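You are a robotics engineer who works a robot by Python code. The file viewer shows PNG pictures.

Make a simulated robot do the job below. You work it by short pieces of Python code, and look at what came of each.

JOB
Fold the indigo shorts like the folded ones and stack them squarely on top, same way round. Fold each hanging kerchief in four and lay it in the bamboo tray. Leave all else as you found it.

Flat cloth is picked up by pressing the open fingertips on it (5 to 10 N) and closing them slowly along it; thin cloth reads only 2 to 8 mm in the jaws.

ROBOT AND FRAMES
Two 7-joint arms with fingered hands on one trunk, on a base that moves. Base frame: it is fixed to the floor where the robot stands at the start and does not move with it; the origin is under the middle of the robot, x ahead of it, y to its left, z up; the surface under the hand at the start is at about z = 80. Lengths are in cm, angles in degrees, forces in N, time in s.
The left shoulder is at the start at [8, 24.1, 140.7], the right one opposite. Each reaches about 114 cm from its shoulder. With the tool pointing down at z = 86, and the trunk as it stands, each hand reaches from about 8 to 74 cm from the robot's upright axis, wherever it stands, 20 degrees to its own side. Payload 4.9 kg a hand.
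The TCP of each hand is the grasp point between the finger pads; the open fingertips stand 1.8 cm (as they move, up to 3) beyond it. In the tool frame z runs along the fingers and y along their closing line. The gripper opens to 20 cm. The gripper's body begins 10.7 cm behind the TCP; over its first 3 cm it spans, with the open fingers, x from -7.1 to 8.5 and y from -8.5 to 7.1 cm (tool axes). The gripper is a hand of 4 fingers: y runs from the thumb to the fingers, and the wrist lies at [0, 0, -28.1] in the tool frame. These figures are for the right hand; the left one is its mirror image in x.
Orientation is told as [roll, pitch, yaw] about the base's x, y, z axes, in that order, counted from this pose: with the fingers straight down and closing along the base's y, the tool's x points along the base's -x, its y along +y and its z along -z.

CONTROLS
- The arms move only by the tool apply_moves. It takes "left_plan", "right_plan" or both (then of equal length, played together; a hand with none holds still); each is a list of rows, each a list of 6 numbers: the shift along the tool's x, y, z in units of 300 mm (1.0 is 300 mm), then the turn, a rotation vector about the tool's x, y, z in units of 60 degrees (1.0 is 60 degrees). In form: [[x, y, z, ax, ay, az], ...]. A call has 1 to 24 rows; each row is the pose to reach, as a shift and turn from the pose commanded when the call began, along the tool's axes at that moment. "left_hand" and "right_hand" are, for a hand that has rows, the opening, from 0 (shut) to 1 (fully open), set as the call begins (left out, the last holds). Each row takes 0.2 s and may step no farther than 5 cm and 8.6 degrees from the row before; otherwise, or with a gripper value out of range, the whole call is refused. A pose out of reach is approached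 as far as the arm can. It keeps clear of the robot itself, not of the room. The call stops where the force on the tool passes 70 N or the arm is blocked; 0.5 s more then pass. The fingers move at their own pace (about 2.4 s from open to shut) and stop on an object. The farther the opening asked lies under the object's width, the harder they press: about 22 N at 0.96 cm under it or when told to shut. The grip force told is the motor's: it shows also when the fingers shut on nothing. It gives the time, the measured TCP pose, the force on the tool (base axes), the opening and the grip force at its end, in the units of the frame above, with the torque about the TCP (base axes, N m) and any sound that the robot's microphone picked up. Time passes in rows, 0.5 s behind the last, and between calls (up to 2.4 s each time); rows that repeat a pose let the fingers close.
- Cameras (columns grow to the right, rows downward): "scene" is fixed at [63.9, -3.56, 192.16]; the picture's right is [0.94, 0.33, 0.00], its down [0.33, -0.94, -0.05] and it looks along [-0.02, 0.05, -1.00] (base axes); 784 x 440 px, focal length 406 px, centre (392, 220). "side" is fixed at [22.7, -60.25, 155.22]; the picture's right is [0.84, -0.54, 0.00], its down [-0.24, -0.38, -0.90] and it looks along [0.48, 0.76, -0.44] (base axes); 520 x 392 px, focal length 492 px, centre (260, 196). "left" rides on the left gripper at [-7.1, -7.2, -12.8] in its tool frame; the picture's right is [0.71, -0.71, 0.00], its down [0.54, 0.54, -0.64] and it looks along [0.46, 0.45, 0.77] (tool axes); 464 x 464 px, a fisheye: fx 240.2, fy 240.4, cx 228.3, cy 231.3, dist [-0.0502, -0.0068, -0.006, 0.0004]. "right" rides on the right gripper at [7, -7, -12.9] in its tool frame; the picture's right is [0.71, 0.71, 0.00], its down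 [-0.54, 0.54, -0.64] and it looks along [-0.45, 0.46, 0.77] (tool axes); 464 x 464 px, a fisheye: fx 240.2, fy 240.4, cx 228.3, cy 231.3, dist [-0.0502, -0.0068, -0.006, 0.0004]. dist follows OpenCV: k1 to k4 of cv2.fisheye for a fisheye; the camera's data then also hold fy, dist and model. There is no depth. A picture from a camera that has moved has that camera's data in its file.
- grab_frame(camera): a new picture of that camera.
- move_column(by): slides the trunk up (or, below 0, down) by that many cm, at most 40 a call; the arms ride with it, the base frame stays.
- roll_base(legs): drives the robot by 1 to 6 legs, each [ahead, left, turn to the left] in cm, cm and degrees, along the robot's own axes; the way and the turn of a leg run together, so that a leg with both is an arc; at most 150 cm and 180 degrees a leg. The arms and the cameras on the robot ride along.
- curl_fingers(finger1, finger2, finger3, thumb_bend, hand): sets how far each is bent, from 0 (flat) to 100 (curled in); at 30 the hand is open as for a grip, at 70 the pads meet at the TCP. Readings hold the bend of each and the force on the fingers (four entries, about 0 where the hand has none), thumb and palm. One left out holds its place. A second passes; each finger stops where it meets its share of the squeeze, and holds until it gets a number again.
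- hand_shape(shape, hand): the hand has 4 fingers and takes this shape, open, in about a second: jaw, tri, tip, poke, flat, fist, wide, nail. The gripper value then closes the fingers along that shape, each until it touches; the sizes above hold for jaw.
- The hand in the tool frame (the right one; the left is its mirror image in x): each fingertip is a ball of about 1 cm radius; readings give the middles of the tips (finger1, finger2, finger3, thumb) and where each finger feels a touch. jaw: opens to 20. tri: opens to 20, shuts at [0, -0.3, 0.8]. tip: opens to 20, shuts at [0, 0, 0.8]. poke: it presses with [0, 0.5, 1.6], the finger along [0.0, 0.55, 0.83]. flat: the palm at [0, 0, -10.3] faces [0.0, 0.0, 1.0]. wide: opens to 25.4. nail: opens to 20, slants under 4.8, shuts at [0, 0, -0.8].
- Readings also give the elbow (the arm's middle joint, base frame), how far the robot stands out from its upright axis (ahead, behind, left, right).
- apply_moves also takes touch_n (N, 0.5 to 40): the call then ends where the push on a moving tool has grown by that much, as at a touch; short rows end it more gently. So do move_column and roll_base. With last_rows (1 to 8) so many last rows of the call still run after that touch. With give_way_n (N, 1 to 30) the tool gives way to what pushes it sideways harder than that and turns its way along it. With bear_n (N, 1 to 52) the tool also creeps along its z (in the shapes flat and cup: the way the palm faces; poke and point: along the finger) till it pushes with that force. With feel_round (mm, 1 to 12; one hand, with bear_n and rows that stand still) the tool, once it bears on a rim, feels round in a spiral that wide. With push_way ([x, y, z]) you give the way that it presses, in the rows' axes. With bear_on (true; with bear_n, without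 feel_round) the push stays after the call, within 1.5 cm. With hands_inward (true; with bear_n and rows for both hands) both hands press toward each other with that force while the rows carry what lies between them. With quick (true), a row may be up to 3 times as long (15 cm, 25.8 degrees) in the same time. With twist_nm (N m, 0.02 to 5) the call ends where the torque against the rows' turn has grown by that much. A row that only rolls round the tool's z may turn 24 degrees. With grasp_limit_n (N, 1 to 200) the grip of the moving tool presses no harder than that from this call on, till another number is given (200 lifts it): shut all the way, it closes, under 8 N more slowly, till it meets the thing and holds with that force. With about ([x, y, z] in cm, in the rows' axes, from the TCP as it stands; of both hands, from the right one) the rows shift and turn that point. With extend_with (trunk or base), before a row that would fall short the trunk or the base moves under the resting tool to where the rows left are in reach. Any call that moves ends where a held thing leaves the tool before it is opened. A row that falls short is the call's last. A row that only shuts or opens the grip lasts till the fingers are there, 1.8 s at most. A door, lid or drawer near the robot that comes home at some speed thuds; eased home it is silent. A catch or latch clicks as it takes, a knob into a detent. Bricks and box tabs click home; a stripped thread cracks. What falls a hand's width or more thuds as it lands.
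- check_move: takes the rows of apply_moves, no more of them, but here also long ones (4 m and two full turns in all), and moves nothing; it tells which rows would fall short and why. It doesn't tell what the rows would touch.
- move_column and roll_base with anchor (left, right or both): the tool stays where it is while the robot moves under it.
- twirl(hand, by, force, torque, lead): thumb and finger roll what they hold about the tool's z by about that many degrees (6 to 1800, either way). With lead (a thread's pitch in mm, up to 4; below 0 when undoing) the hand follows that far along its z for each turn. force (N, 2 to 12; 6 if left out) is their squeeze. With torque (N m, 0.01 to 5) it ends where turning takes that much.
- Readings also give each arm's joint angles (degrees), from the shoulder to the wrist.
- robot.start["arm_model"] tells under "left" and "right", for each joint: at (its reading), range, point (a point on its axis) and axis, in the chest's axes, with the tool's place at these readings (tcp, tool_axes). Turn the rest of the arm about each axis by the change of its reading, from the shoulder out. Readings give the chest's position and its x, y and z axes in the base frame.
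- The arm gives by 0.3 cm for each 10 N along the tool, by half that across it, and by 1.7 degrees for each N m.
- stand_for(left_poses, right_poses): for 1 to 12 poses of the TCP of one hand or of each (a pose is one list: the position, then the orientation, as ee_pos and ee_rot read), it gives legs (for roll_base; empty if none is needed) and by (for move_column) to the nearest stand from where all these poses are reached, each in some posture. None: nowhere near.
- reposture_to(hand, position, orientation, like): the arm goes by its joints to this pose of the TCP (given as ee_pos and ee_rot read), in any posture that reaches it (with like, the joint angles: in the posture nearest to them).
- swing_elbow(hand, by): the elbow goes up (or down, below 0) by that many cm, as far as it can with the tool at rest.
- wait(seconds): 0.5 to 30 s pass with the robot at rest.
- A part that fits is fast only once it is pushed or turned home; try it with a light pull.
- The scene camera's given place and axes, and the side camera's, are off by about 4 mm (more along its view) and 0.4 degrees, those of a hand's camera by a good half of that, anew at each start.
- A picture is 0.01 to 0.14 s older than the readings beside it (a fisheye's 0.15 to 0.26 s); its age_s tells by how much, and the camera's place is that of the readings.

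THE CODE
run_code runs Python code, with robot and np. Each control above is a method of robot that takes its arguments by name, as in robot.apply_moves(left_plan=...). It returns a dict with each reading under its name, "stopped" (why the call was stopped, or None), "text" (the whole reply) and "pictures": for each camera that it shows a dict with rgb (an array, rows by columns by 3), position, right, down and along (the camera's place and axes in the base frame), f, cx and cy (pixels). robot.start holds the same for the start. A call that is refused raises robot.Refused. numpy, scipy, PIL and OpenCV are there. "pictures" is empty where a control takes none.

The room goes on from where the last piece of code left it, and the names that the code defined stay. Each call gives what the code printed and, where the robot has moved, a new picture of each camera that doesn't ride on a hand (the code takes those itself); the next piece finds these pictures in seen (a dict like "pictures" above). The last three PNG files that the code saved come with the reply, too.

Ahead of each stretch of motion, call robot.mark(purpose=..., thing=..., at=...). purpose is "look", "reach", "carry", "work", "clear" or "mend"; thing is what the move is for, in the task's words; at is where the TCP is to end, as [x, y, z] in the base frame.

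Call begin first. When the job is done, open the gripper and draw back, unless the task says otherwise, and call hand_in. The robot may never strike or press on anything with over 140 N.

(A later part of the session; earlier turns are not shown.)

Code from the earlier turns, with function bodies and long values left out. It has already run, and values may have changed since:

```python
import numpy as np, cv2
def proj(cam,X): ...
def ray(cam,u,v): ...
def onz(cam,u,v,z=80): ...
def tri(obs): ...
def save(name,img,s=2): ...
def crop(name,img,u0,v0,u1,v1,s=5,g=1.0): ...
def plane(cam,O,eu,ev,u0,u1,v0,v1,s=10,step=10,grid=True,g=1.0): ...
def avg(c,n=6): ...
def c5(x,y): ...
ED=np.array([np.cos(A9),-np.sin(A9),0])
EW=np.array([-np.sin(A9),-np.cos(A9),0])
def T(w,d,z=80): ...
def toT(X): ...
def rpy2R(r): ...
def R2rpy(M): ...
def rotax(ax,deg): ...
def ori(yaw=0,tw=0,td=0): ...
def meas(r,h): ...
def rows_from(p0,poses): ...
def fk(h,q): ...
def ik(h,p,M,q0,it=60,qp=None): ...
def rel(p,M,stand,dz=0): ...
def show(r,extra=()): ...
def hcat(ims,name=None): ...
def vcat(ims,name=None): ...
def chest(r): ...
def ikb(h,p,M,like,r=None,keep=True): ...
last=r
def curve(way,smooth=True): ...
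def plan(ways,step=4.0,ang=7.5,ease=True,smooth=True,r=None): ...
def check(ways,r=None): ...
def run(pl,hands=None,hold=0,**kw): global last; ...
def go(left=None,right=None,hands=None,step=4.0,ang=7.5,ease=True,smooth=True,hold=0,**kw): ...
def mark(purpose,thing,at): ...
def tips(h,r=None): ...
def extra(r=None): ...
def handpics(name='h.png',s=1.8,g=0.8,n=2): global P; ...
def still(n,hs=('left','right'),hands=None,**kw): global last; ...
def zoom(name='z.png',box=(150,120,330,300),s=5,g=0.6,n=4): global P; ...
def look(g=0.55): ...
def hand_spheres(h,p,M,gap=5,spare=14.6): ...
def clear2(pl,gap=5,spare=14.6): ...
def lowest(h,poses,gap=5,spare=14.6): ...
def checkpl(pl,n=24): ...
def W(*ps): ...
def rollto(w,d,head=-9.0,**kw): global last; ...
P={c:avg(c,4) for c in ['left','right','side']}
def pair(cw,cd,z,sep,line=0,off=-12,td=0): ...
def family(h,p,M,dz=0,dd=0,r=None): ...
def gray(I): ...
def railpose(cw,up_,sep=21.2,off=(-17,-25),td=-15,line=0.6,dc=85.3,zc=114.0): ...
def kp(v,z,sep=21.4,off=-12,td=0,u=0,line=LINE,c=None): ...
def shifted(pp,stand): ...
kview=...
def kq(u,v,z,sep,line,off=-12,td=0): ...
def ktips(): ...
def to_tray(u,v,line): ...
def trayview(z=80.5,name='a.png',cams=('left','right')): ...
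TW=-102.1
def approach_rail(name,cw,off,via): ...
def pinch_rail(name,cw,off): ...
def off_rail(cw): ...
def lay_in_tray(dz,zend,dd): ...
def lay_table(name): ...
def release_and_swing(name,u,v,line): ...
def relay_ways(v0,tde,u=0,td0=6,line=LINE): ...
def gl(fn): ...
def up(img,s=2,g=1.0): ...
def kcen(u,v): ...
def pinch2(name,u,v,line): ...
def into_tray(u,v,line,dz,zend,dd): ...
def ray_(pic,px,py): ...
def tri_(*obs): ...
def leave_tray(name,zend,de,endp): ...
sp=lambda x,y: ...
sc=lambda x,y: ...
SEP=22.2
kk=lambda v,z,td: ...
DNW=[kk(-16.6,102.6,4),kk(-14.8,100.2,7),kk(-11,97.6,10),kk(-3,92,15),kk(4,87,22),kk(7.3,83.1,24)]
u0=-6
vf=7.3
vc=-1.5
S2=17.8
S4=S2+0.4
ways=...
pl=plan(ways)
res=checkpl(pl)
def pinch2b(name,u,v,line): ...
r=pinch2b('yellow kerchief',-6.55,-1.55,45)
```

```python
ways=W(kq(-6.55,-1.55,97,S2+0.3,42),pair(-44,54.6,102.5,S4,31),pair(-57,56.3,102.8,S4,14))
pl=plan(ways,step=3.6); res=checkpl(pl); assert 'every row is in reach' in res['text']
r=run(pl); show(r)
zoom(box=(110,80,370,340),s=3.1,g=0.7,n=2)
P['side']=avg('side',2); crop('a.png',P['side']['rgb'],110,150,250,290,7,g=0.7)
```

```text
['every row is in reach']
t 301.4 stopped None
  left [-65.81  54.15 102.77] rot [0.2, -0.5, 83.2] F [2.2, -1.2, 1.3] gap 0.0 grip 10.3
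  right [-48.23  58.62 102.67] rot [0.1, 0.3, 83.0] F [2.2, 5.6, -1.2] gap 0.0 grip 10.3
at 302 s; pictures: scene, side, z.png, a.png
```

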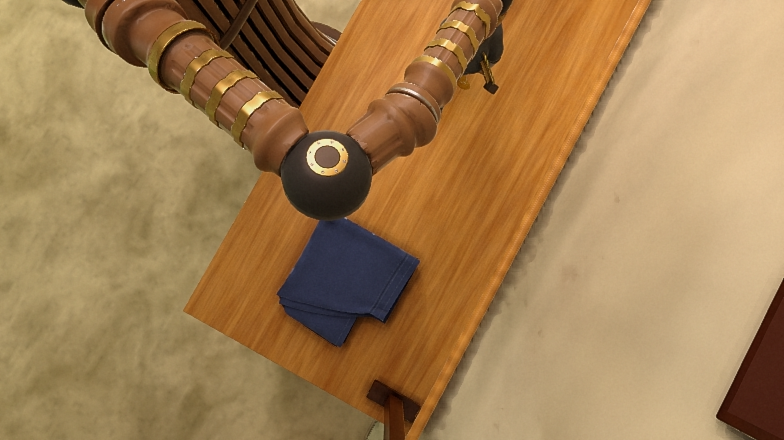

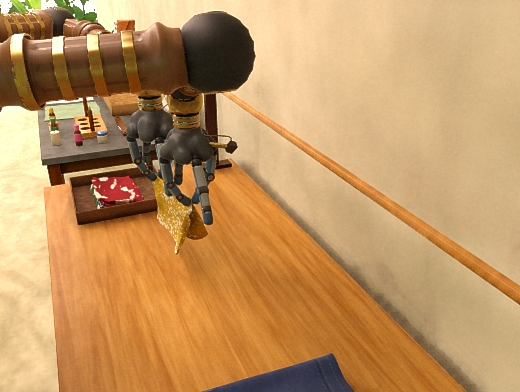

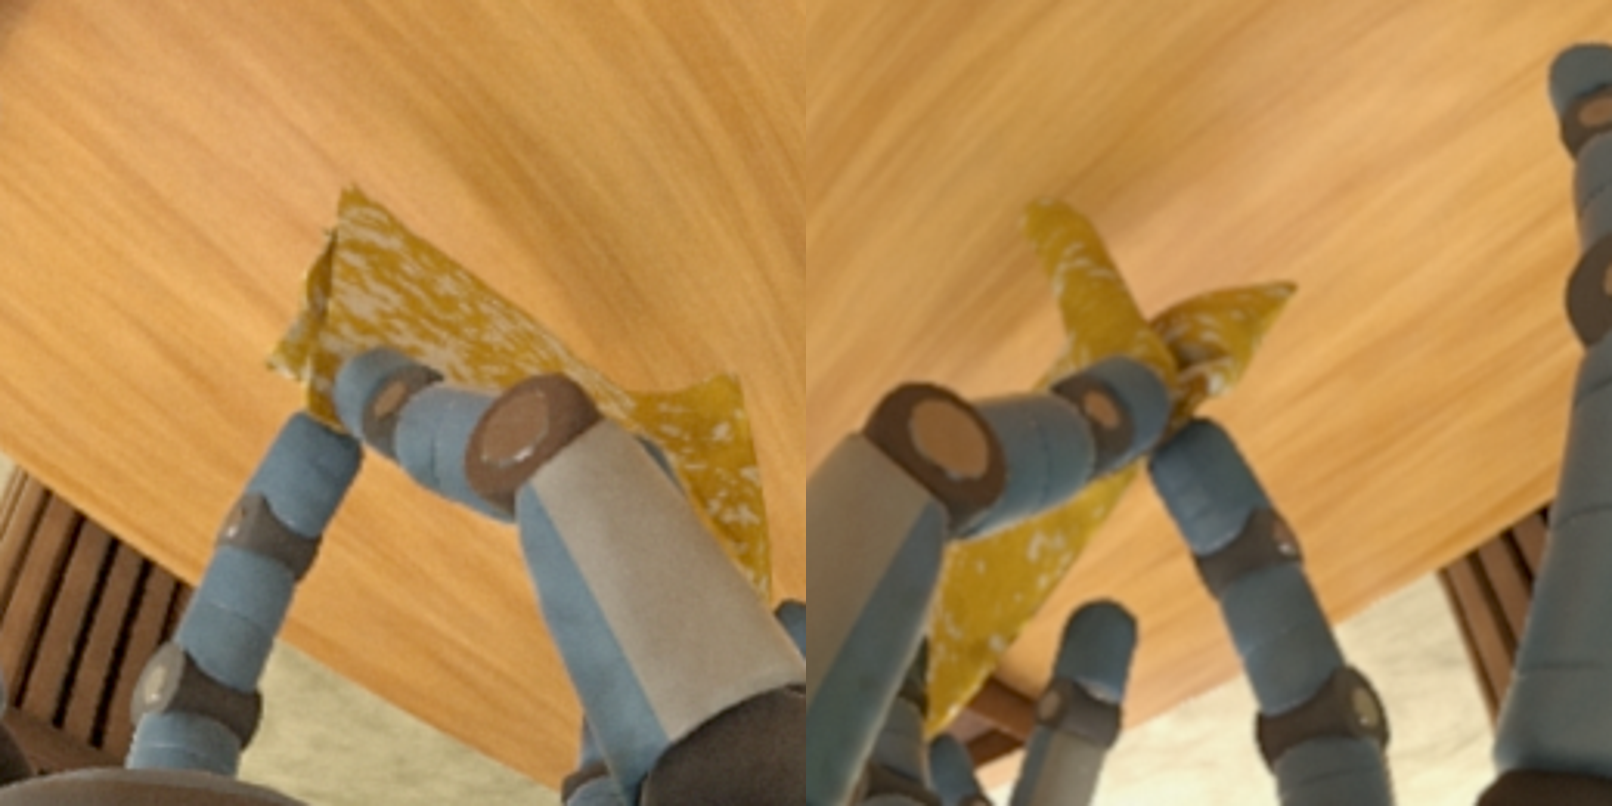

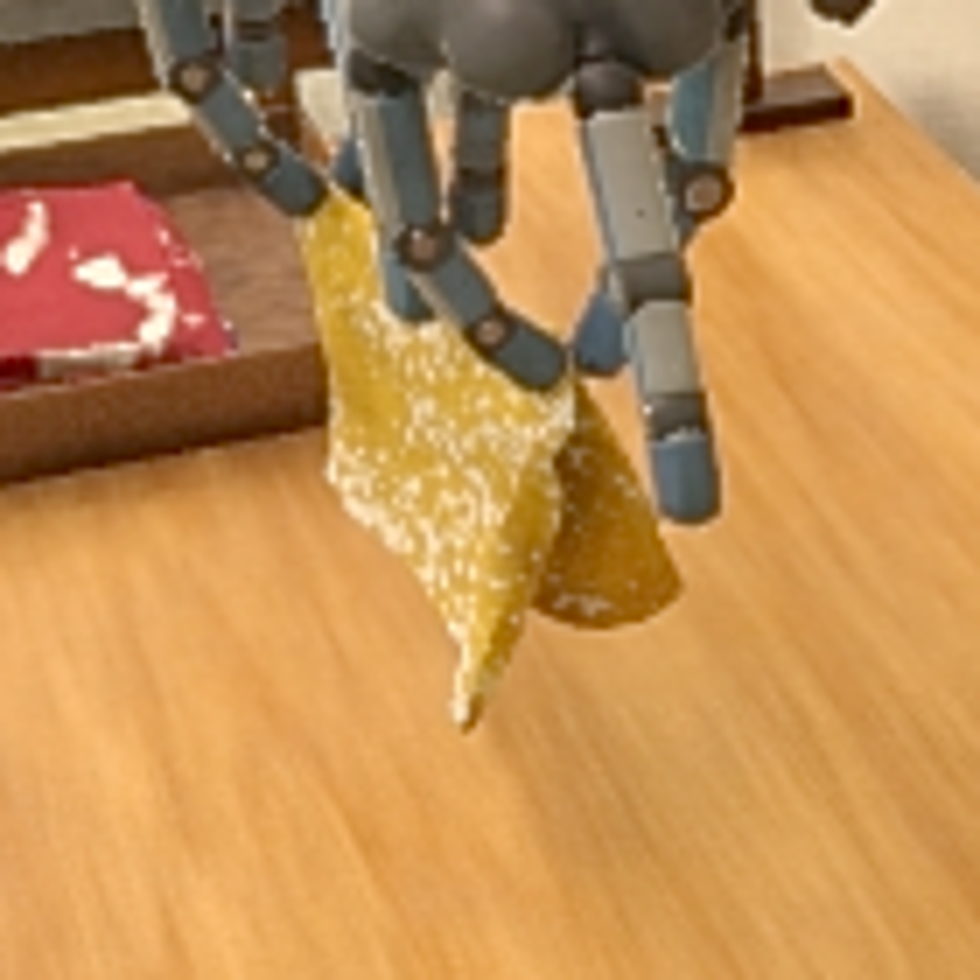

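```python
a_=np.radians(14)
def rel_(x):
    q=np.array(x)-toT(last['right_ee_pos']); return np.round([q[0]*np.cos(a_)+q[1]*np.sin(a_),-q[0]*np.sin(a_)+q[1]*np.cos(a_),q[2]],1)
n_=tri_((P['side'],110+465/7-0.5,150+728/7-0.5),(P['right'],110+(1296-806)/3.1-0.5,80+287/3.1-0.5)); print('near',n_,rel_(n_[0]))
f_=tri_((P['side'],110+682/7-0.5,150+585/7-0.5),(P['right'],110+(1035-806)/3.1-0.5,80+203/3.1-0.5)); print('far',f_,rel_(f_[0]))
mark('carry','yellow kerchief',T(-93,41.4,86))
rollto(-64,0.5); show(last)
```

```text
near (array([-46. ,  53.4,  88.7]), [0.0, 0.0]) [  0.9  -5.6 -14. ]
far (array([-50.5,  63. ,  89.8]), [0.08, 0.08]) [ -1.1   4.8 -12.9]
base [-63.97   0.26   0.  ] -9.3 None
t 304.5 stopped None
  left [-86.59  53.58 102.74] rot [0.2, -0.4, 83.1] F [1.8, -1.9, 1.2] gap 0.0 grip 9.7
  right [-68.96  57.98 102.71] rot [0.2, 0.4, 82.3] F [2.1, 5.8, -1.4] gap 0.0 grip 9.9
at 305 s; pictures: scene, side
```

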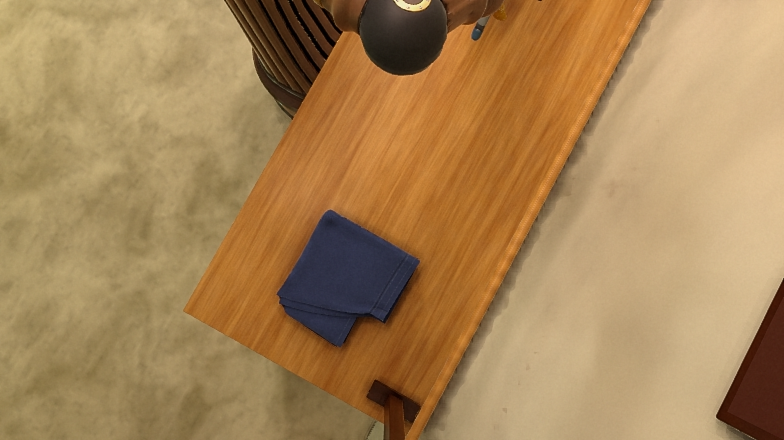

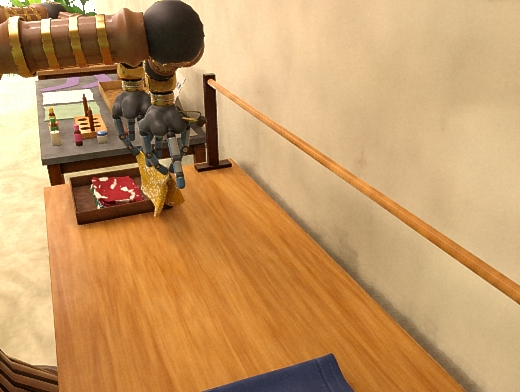

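```python
ways=W(pair(-92,57,102.6,S4,5,-12,-5),pair(TW+0.6,57.6,100.8,S4,0,-12,-14),pair(TW,58.0,98.2,S4,0,-12,-24))
pl=plan(ways,step=3.0,ang=5); res=checkpl(pl); assert 'every row is in reach' in res['text']
r=run(pl); show(r)
zoom(box=(120,100,340,320),s=3.7,g=0.7,n=2)
P['side']=avg('side',2); crop('a.png',P['side']['rgb'],40,110,200,240,7,g=0.7)
```

```text
['every row is in reach']
t 308.5 stopped None
  left [-111.05   58.07   98.18] rot [-23.3, -4.9, 70.0] F [2.0, -1.9, 1.6] gap 0.0 grip 10.1
  right [-92.87  58.03  98.28] rot [-23.3, -4.9, 69.9] F [0.8, 6.5, -0.6] gap 0.0 grip 9.7
at 309 s; pictures: scene, side, z.png, a.png
```

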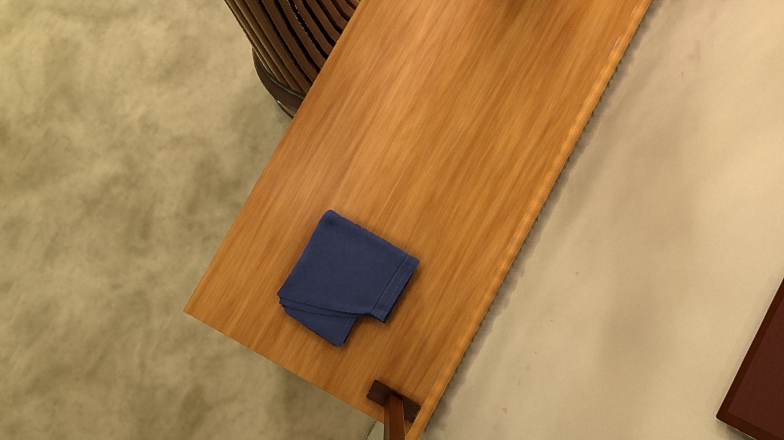

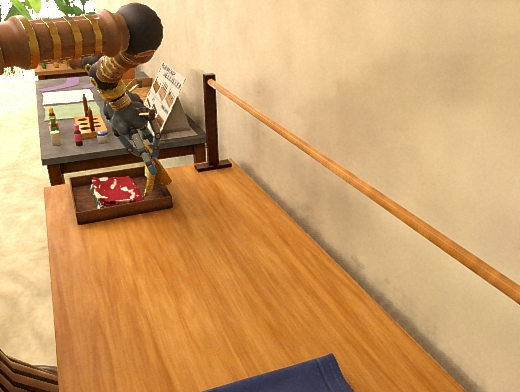

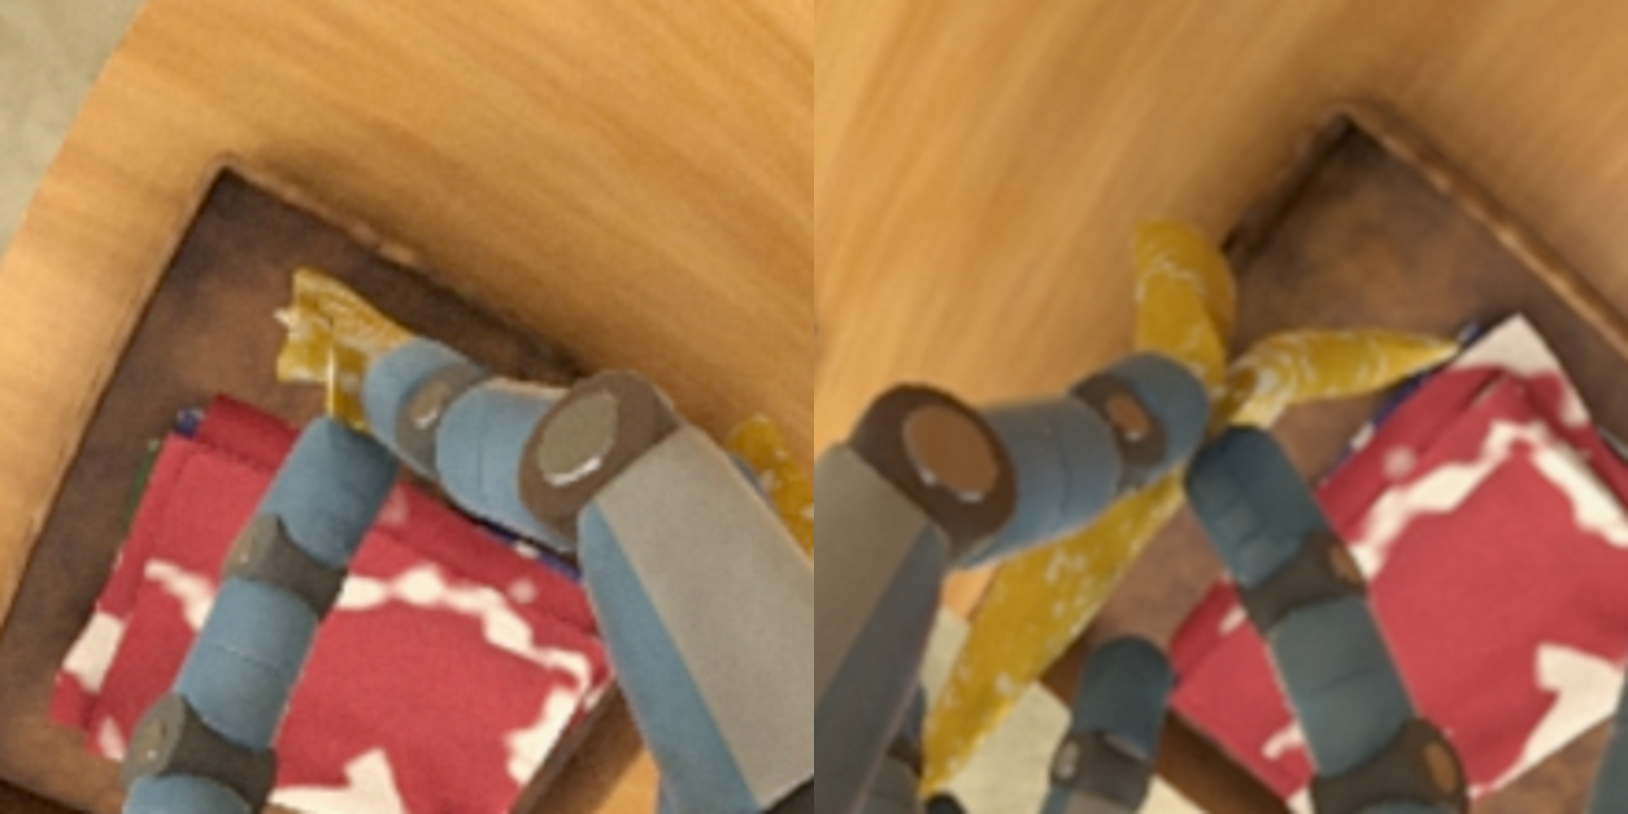

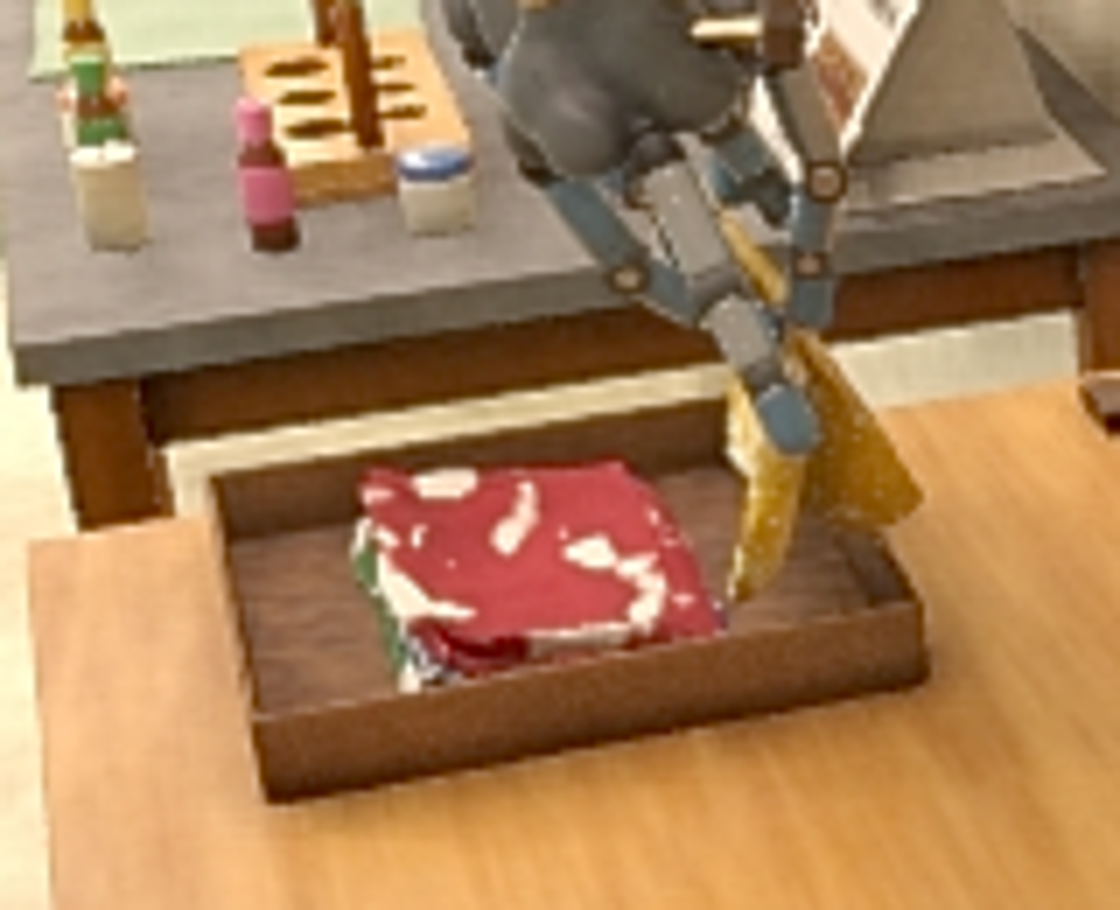

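```python
print('near',tri_((P['side'],40+730/7-0.5,110+600/7-0.5),(P['right'],120+(1460-814)/3.7-0.5,100+348/3.7-0.5)))
print('red tube end',tri_((P['side'],40+655/7-0.5,110+625/7-0.5),(P['right'],120+(1515-814)/3.7-0.5,100+425/3.7-0.5)))
ways=W(pair(TW,58.6,96.9,S4,0,-12,-24),pair(TW,58.0,95.9,S4,0,-12,-24),pair(TW,54.5,95.7,S4,0,-12,-24),pair(TW,50,94.3,S4,0,-12,-22),pair(TW,45.6,91.4,S4,0,-12,-18),pair(TW,42.6,88.5,S4,0,-12,-14),pair(TW,41.2,86.3,S4,0,-12,-12))
pl=plan(ways,step=1.6); res=checkpl(pl); assert 'every row is in reach' in res['text']
r=run(pl); show(r); handpics(g=0.7,n=2); trayview(82.8)
P['side']=avg('side',2); crop('s.png',P['side']['rgb'],40,110,200,240,7,g=0.7)
```

```text
near (array([-91.7,  54.4,  83.8]), [0.11, 0.11])
red tube end (array([-92.8,  51. ,  82.7]), [0.11, 0.11])
['every row is in reach']
t 313.3 stopped None
  left [-111.17   41.2    86.28] rot [-12.2, -2.7, 69.3] F [0.9, -2.2, 2.1] gap 0.0 grip 10.1
  right [-92.99  41.27  86.16] rot [-11.9, -2.5, 69.2] F [2.0, 5.1, -1.0] gap 0.0 grip 10.3
at 313 s; pictures: scene, side, h.png, a.png, s.png
```

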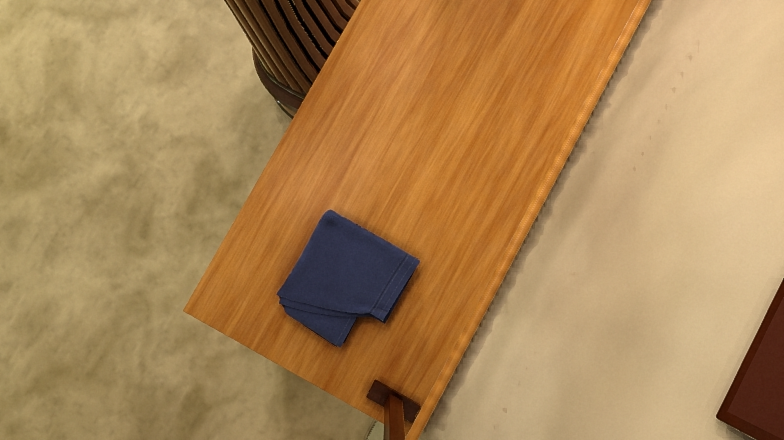

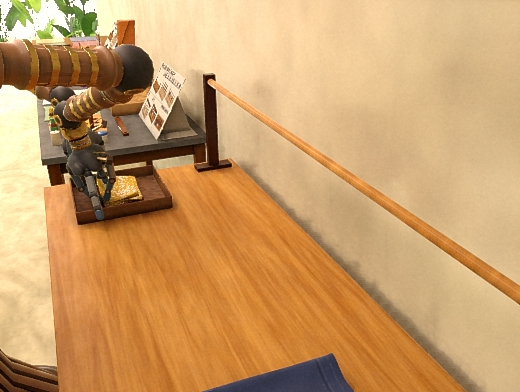

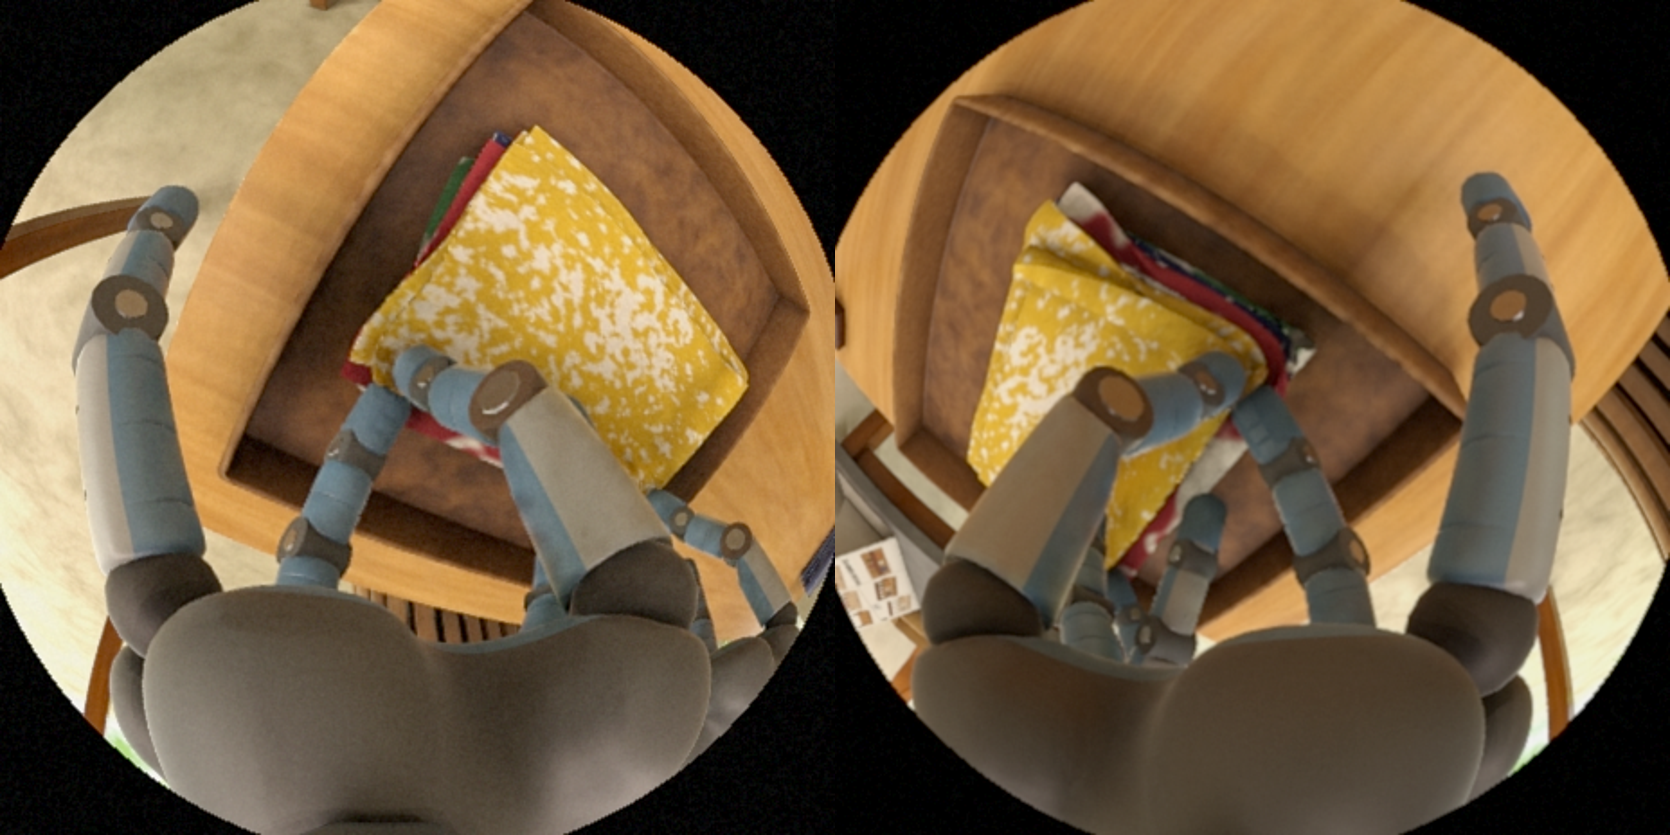

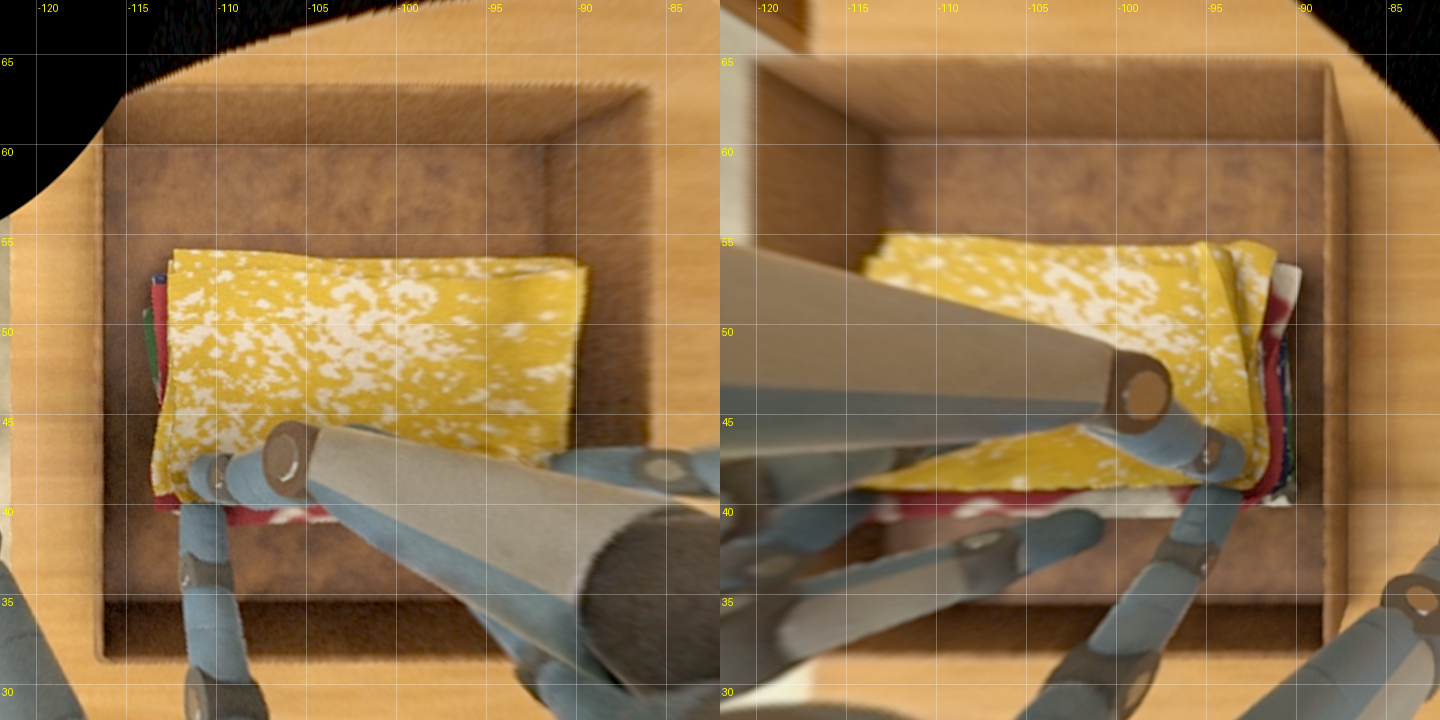

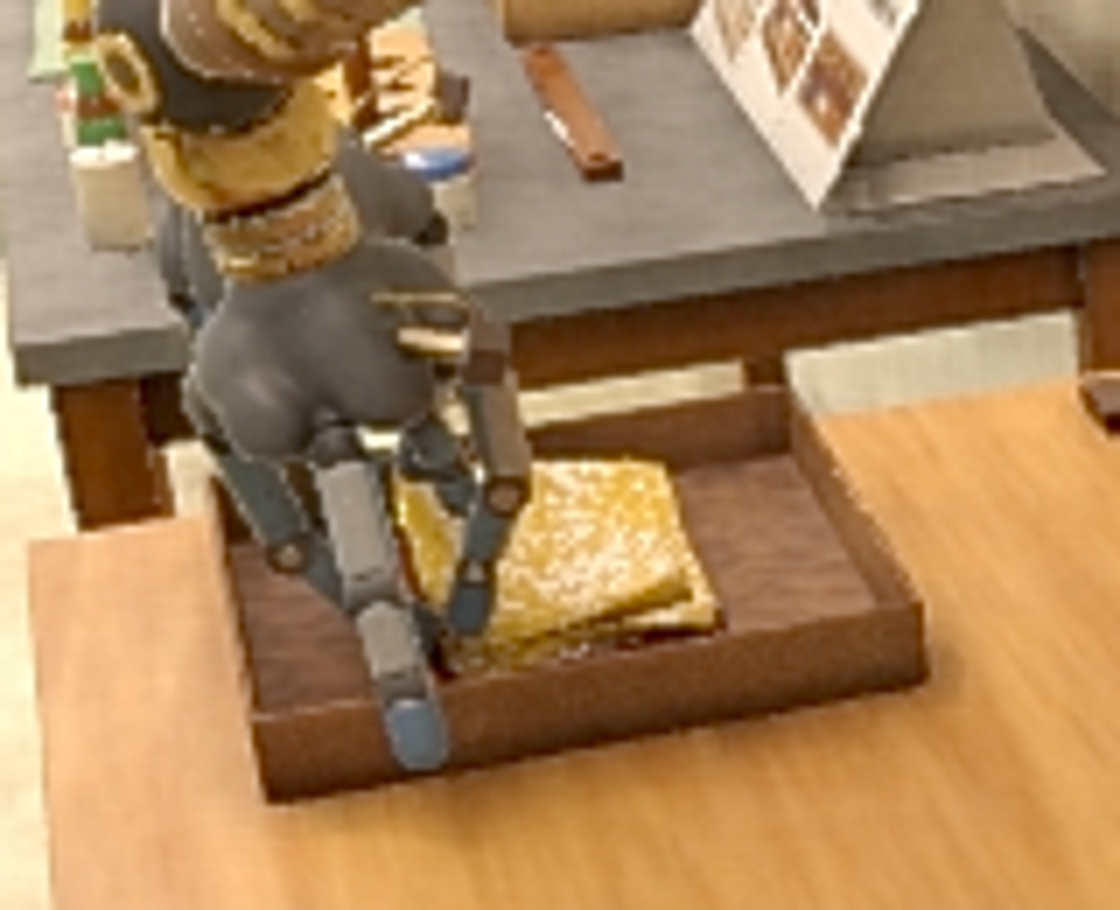

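```python
r=leave_tray('yellow kerchief',86.3,41.2,pair(-94,47,104,21,0,-15,-6))
P['side']=avg('side',3); crop('s.png',P['side']['rgb'],55,140,185,235,9,g=0.7)
```

```text
['every row is in reach']
t 317.4 stopped None
  left [-104.46   47.05  103.97] rot [-5.7, -1.5, 66.1] F [1.0, -0.7, 0.5] gap 2.55 grip 0.1
  right [-83.41  47.07 104.  ] rot [-5.8, -1.2, 66.4] F [1.4, 4.4, -0.2] gap 2.55 grip 0.0
at 317 s; pictures: scene, side, h.png, a.png, s.png
```

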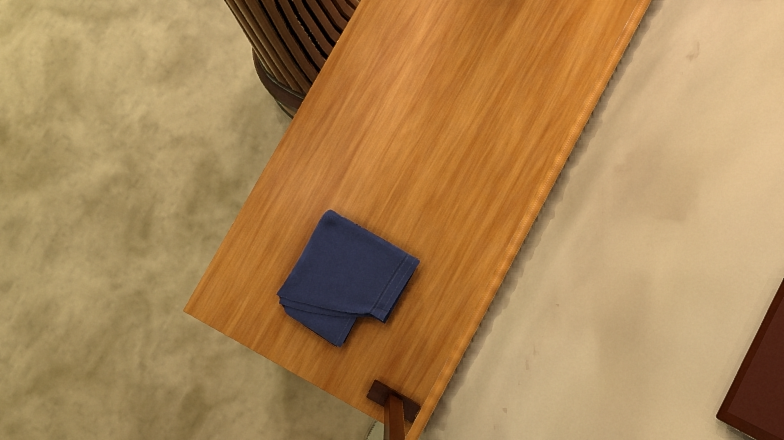

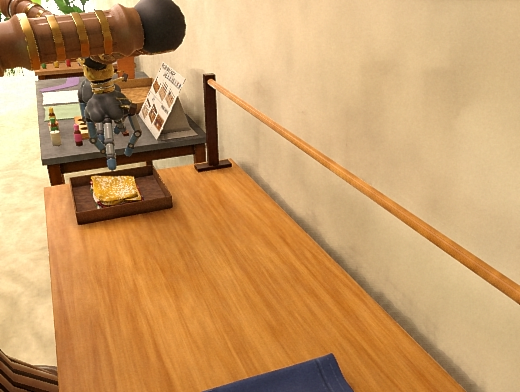

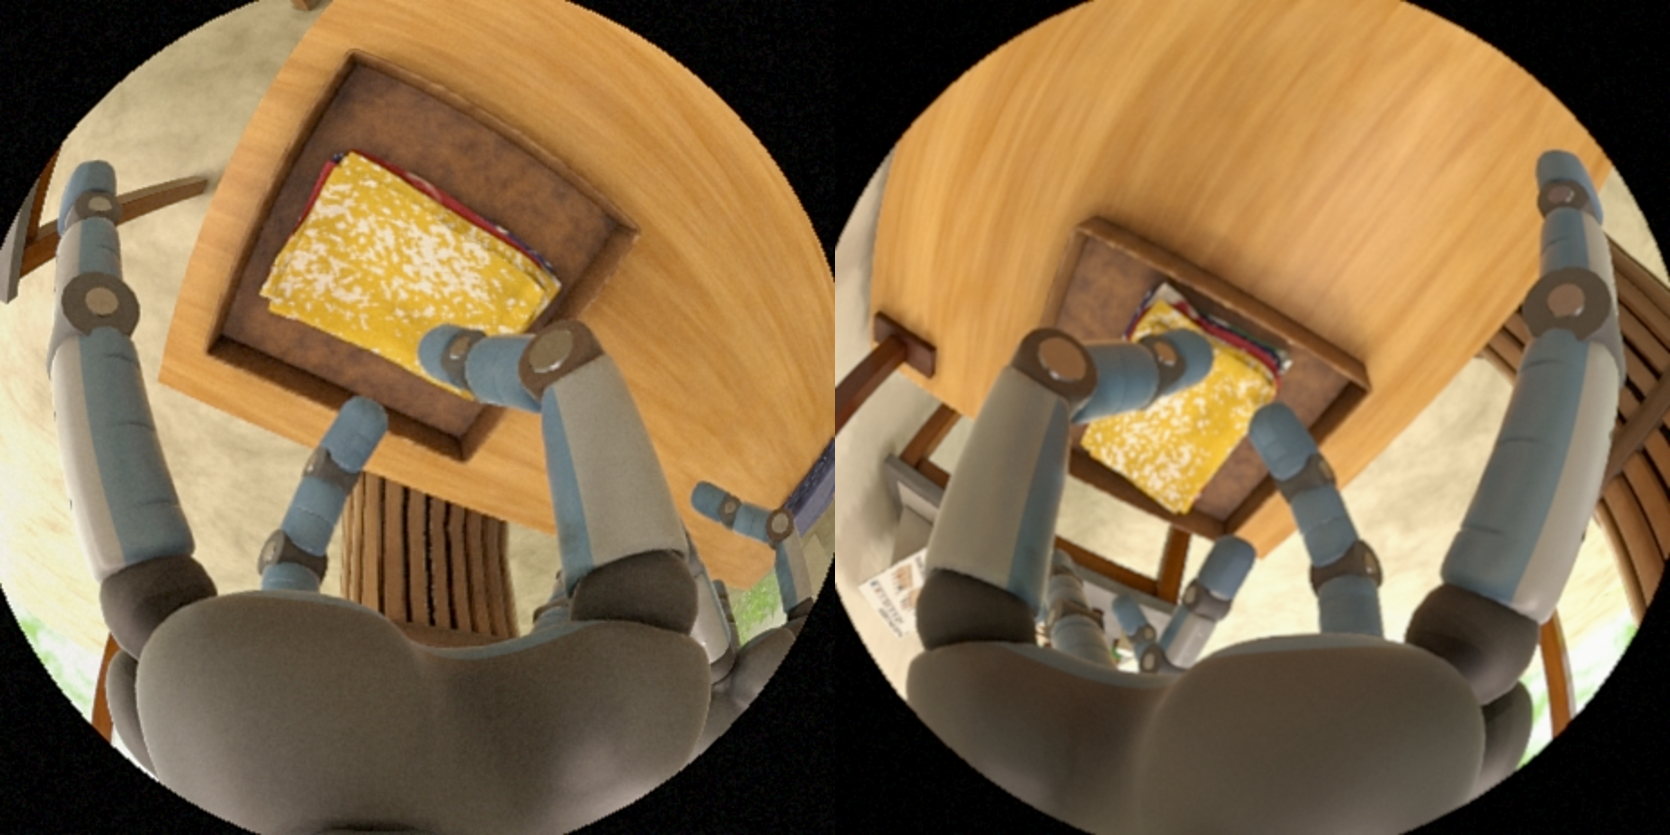

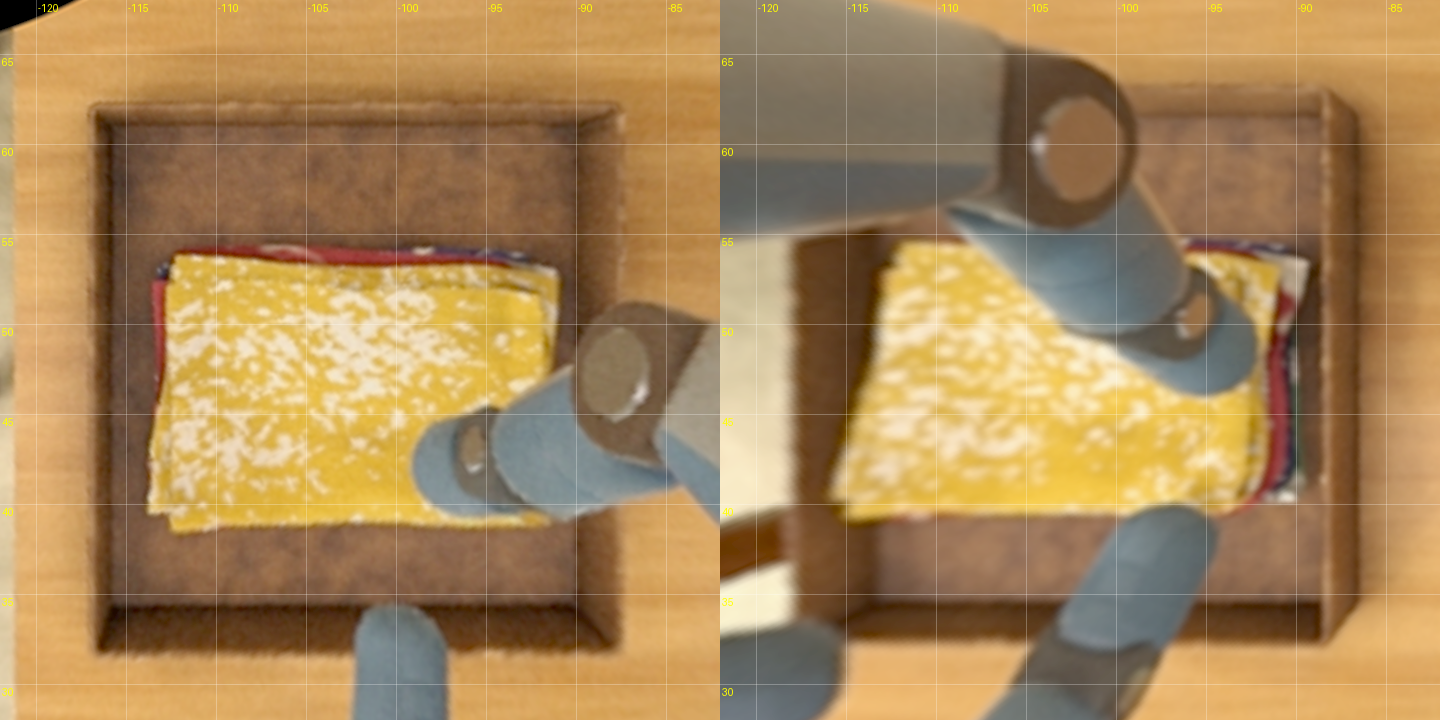

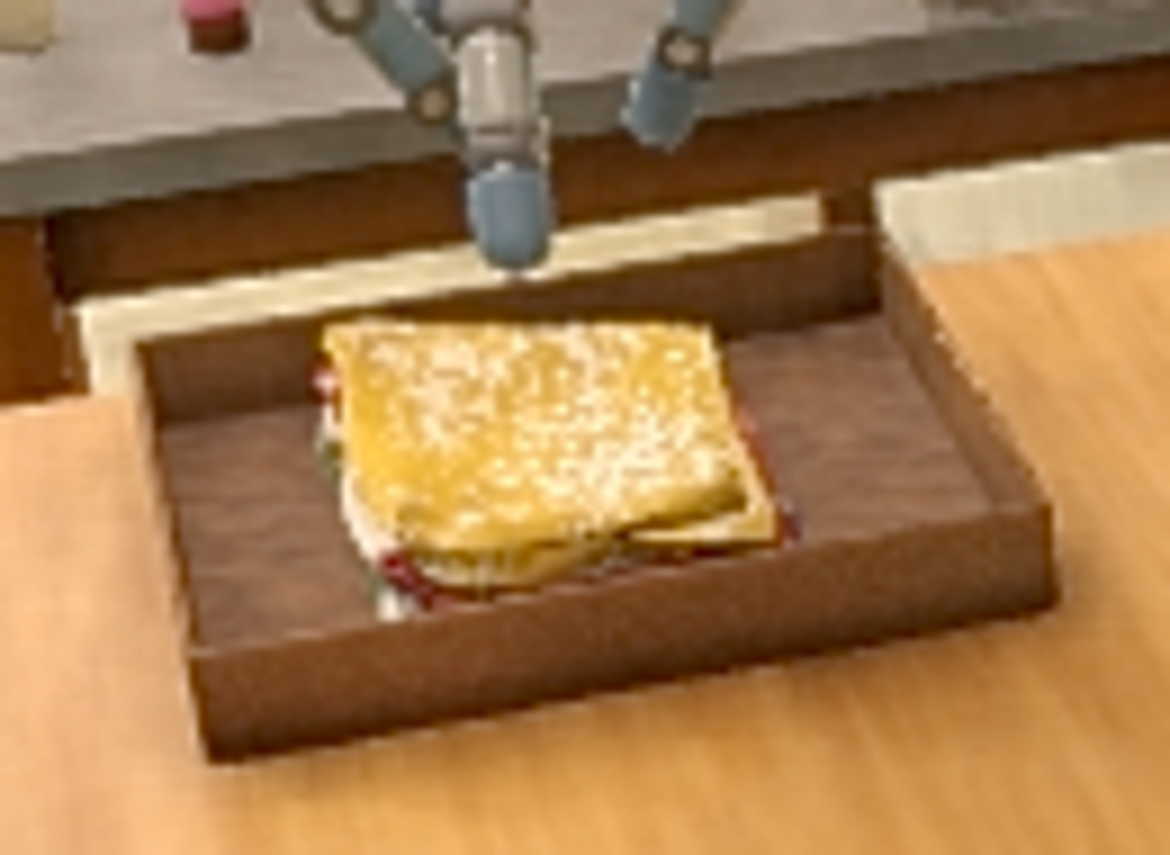

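```python
ways=W(pair(-82,46,108,30,0,-14,-4),pair(-65,46,110,44,0,-12,0))
pl=plan(ways); res=checkpl(pl); assert 'every row is in reach' in res['text']; print(clear2(pl,10)[:6])
mark('clear','yellow kerchief',ways['right'][-1][0])
r=run(pl,hands=dict(left=0.5,right=0.5)); show(r)
S0=robot.start['pictures']
P['scene']=avg('scene',6); P['side']=avg('side',6)
vcat([hcat([up(S0['scene']['rgb'],1),up(P['scene']['rgb'],1)]),hcat([up(S0['side']['rgb'],1.5),up(P['side']['rgb'],1.5)])],'a.png')
hcat([plane(S0['scene'],[0,0,82.5],EW,ED,-15,35,34,84,s=15,step=5,g=0.6),plane(P['scene'],[0,0,84.5],EW,ED,-15,35,34,84,s=15,step=5,g=0.6)],'s.png')
handpics(g=0.7,n=2)
```

```text
['every row is in reach']
[3.1 3.6 4.1 4.6 5.1 5.7]
t 321.0 stopped None
  left [-86.91  45.99 110.06] rot [0.0, -0.3, 68.6] F [1.8, -0.6, 1.1] gap 10.06 grip 0.0
  right [-42.96  45.91 109.82] rot [-0.1, -0.3, 68.7] F [2.4, 4.0, -0.4] gap 9.93 grip 0.1
at 321 s; pictures: scene, side, a.png, s.png, h.png
```

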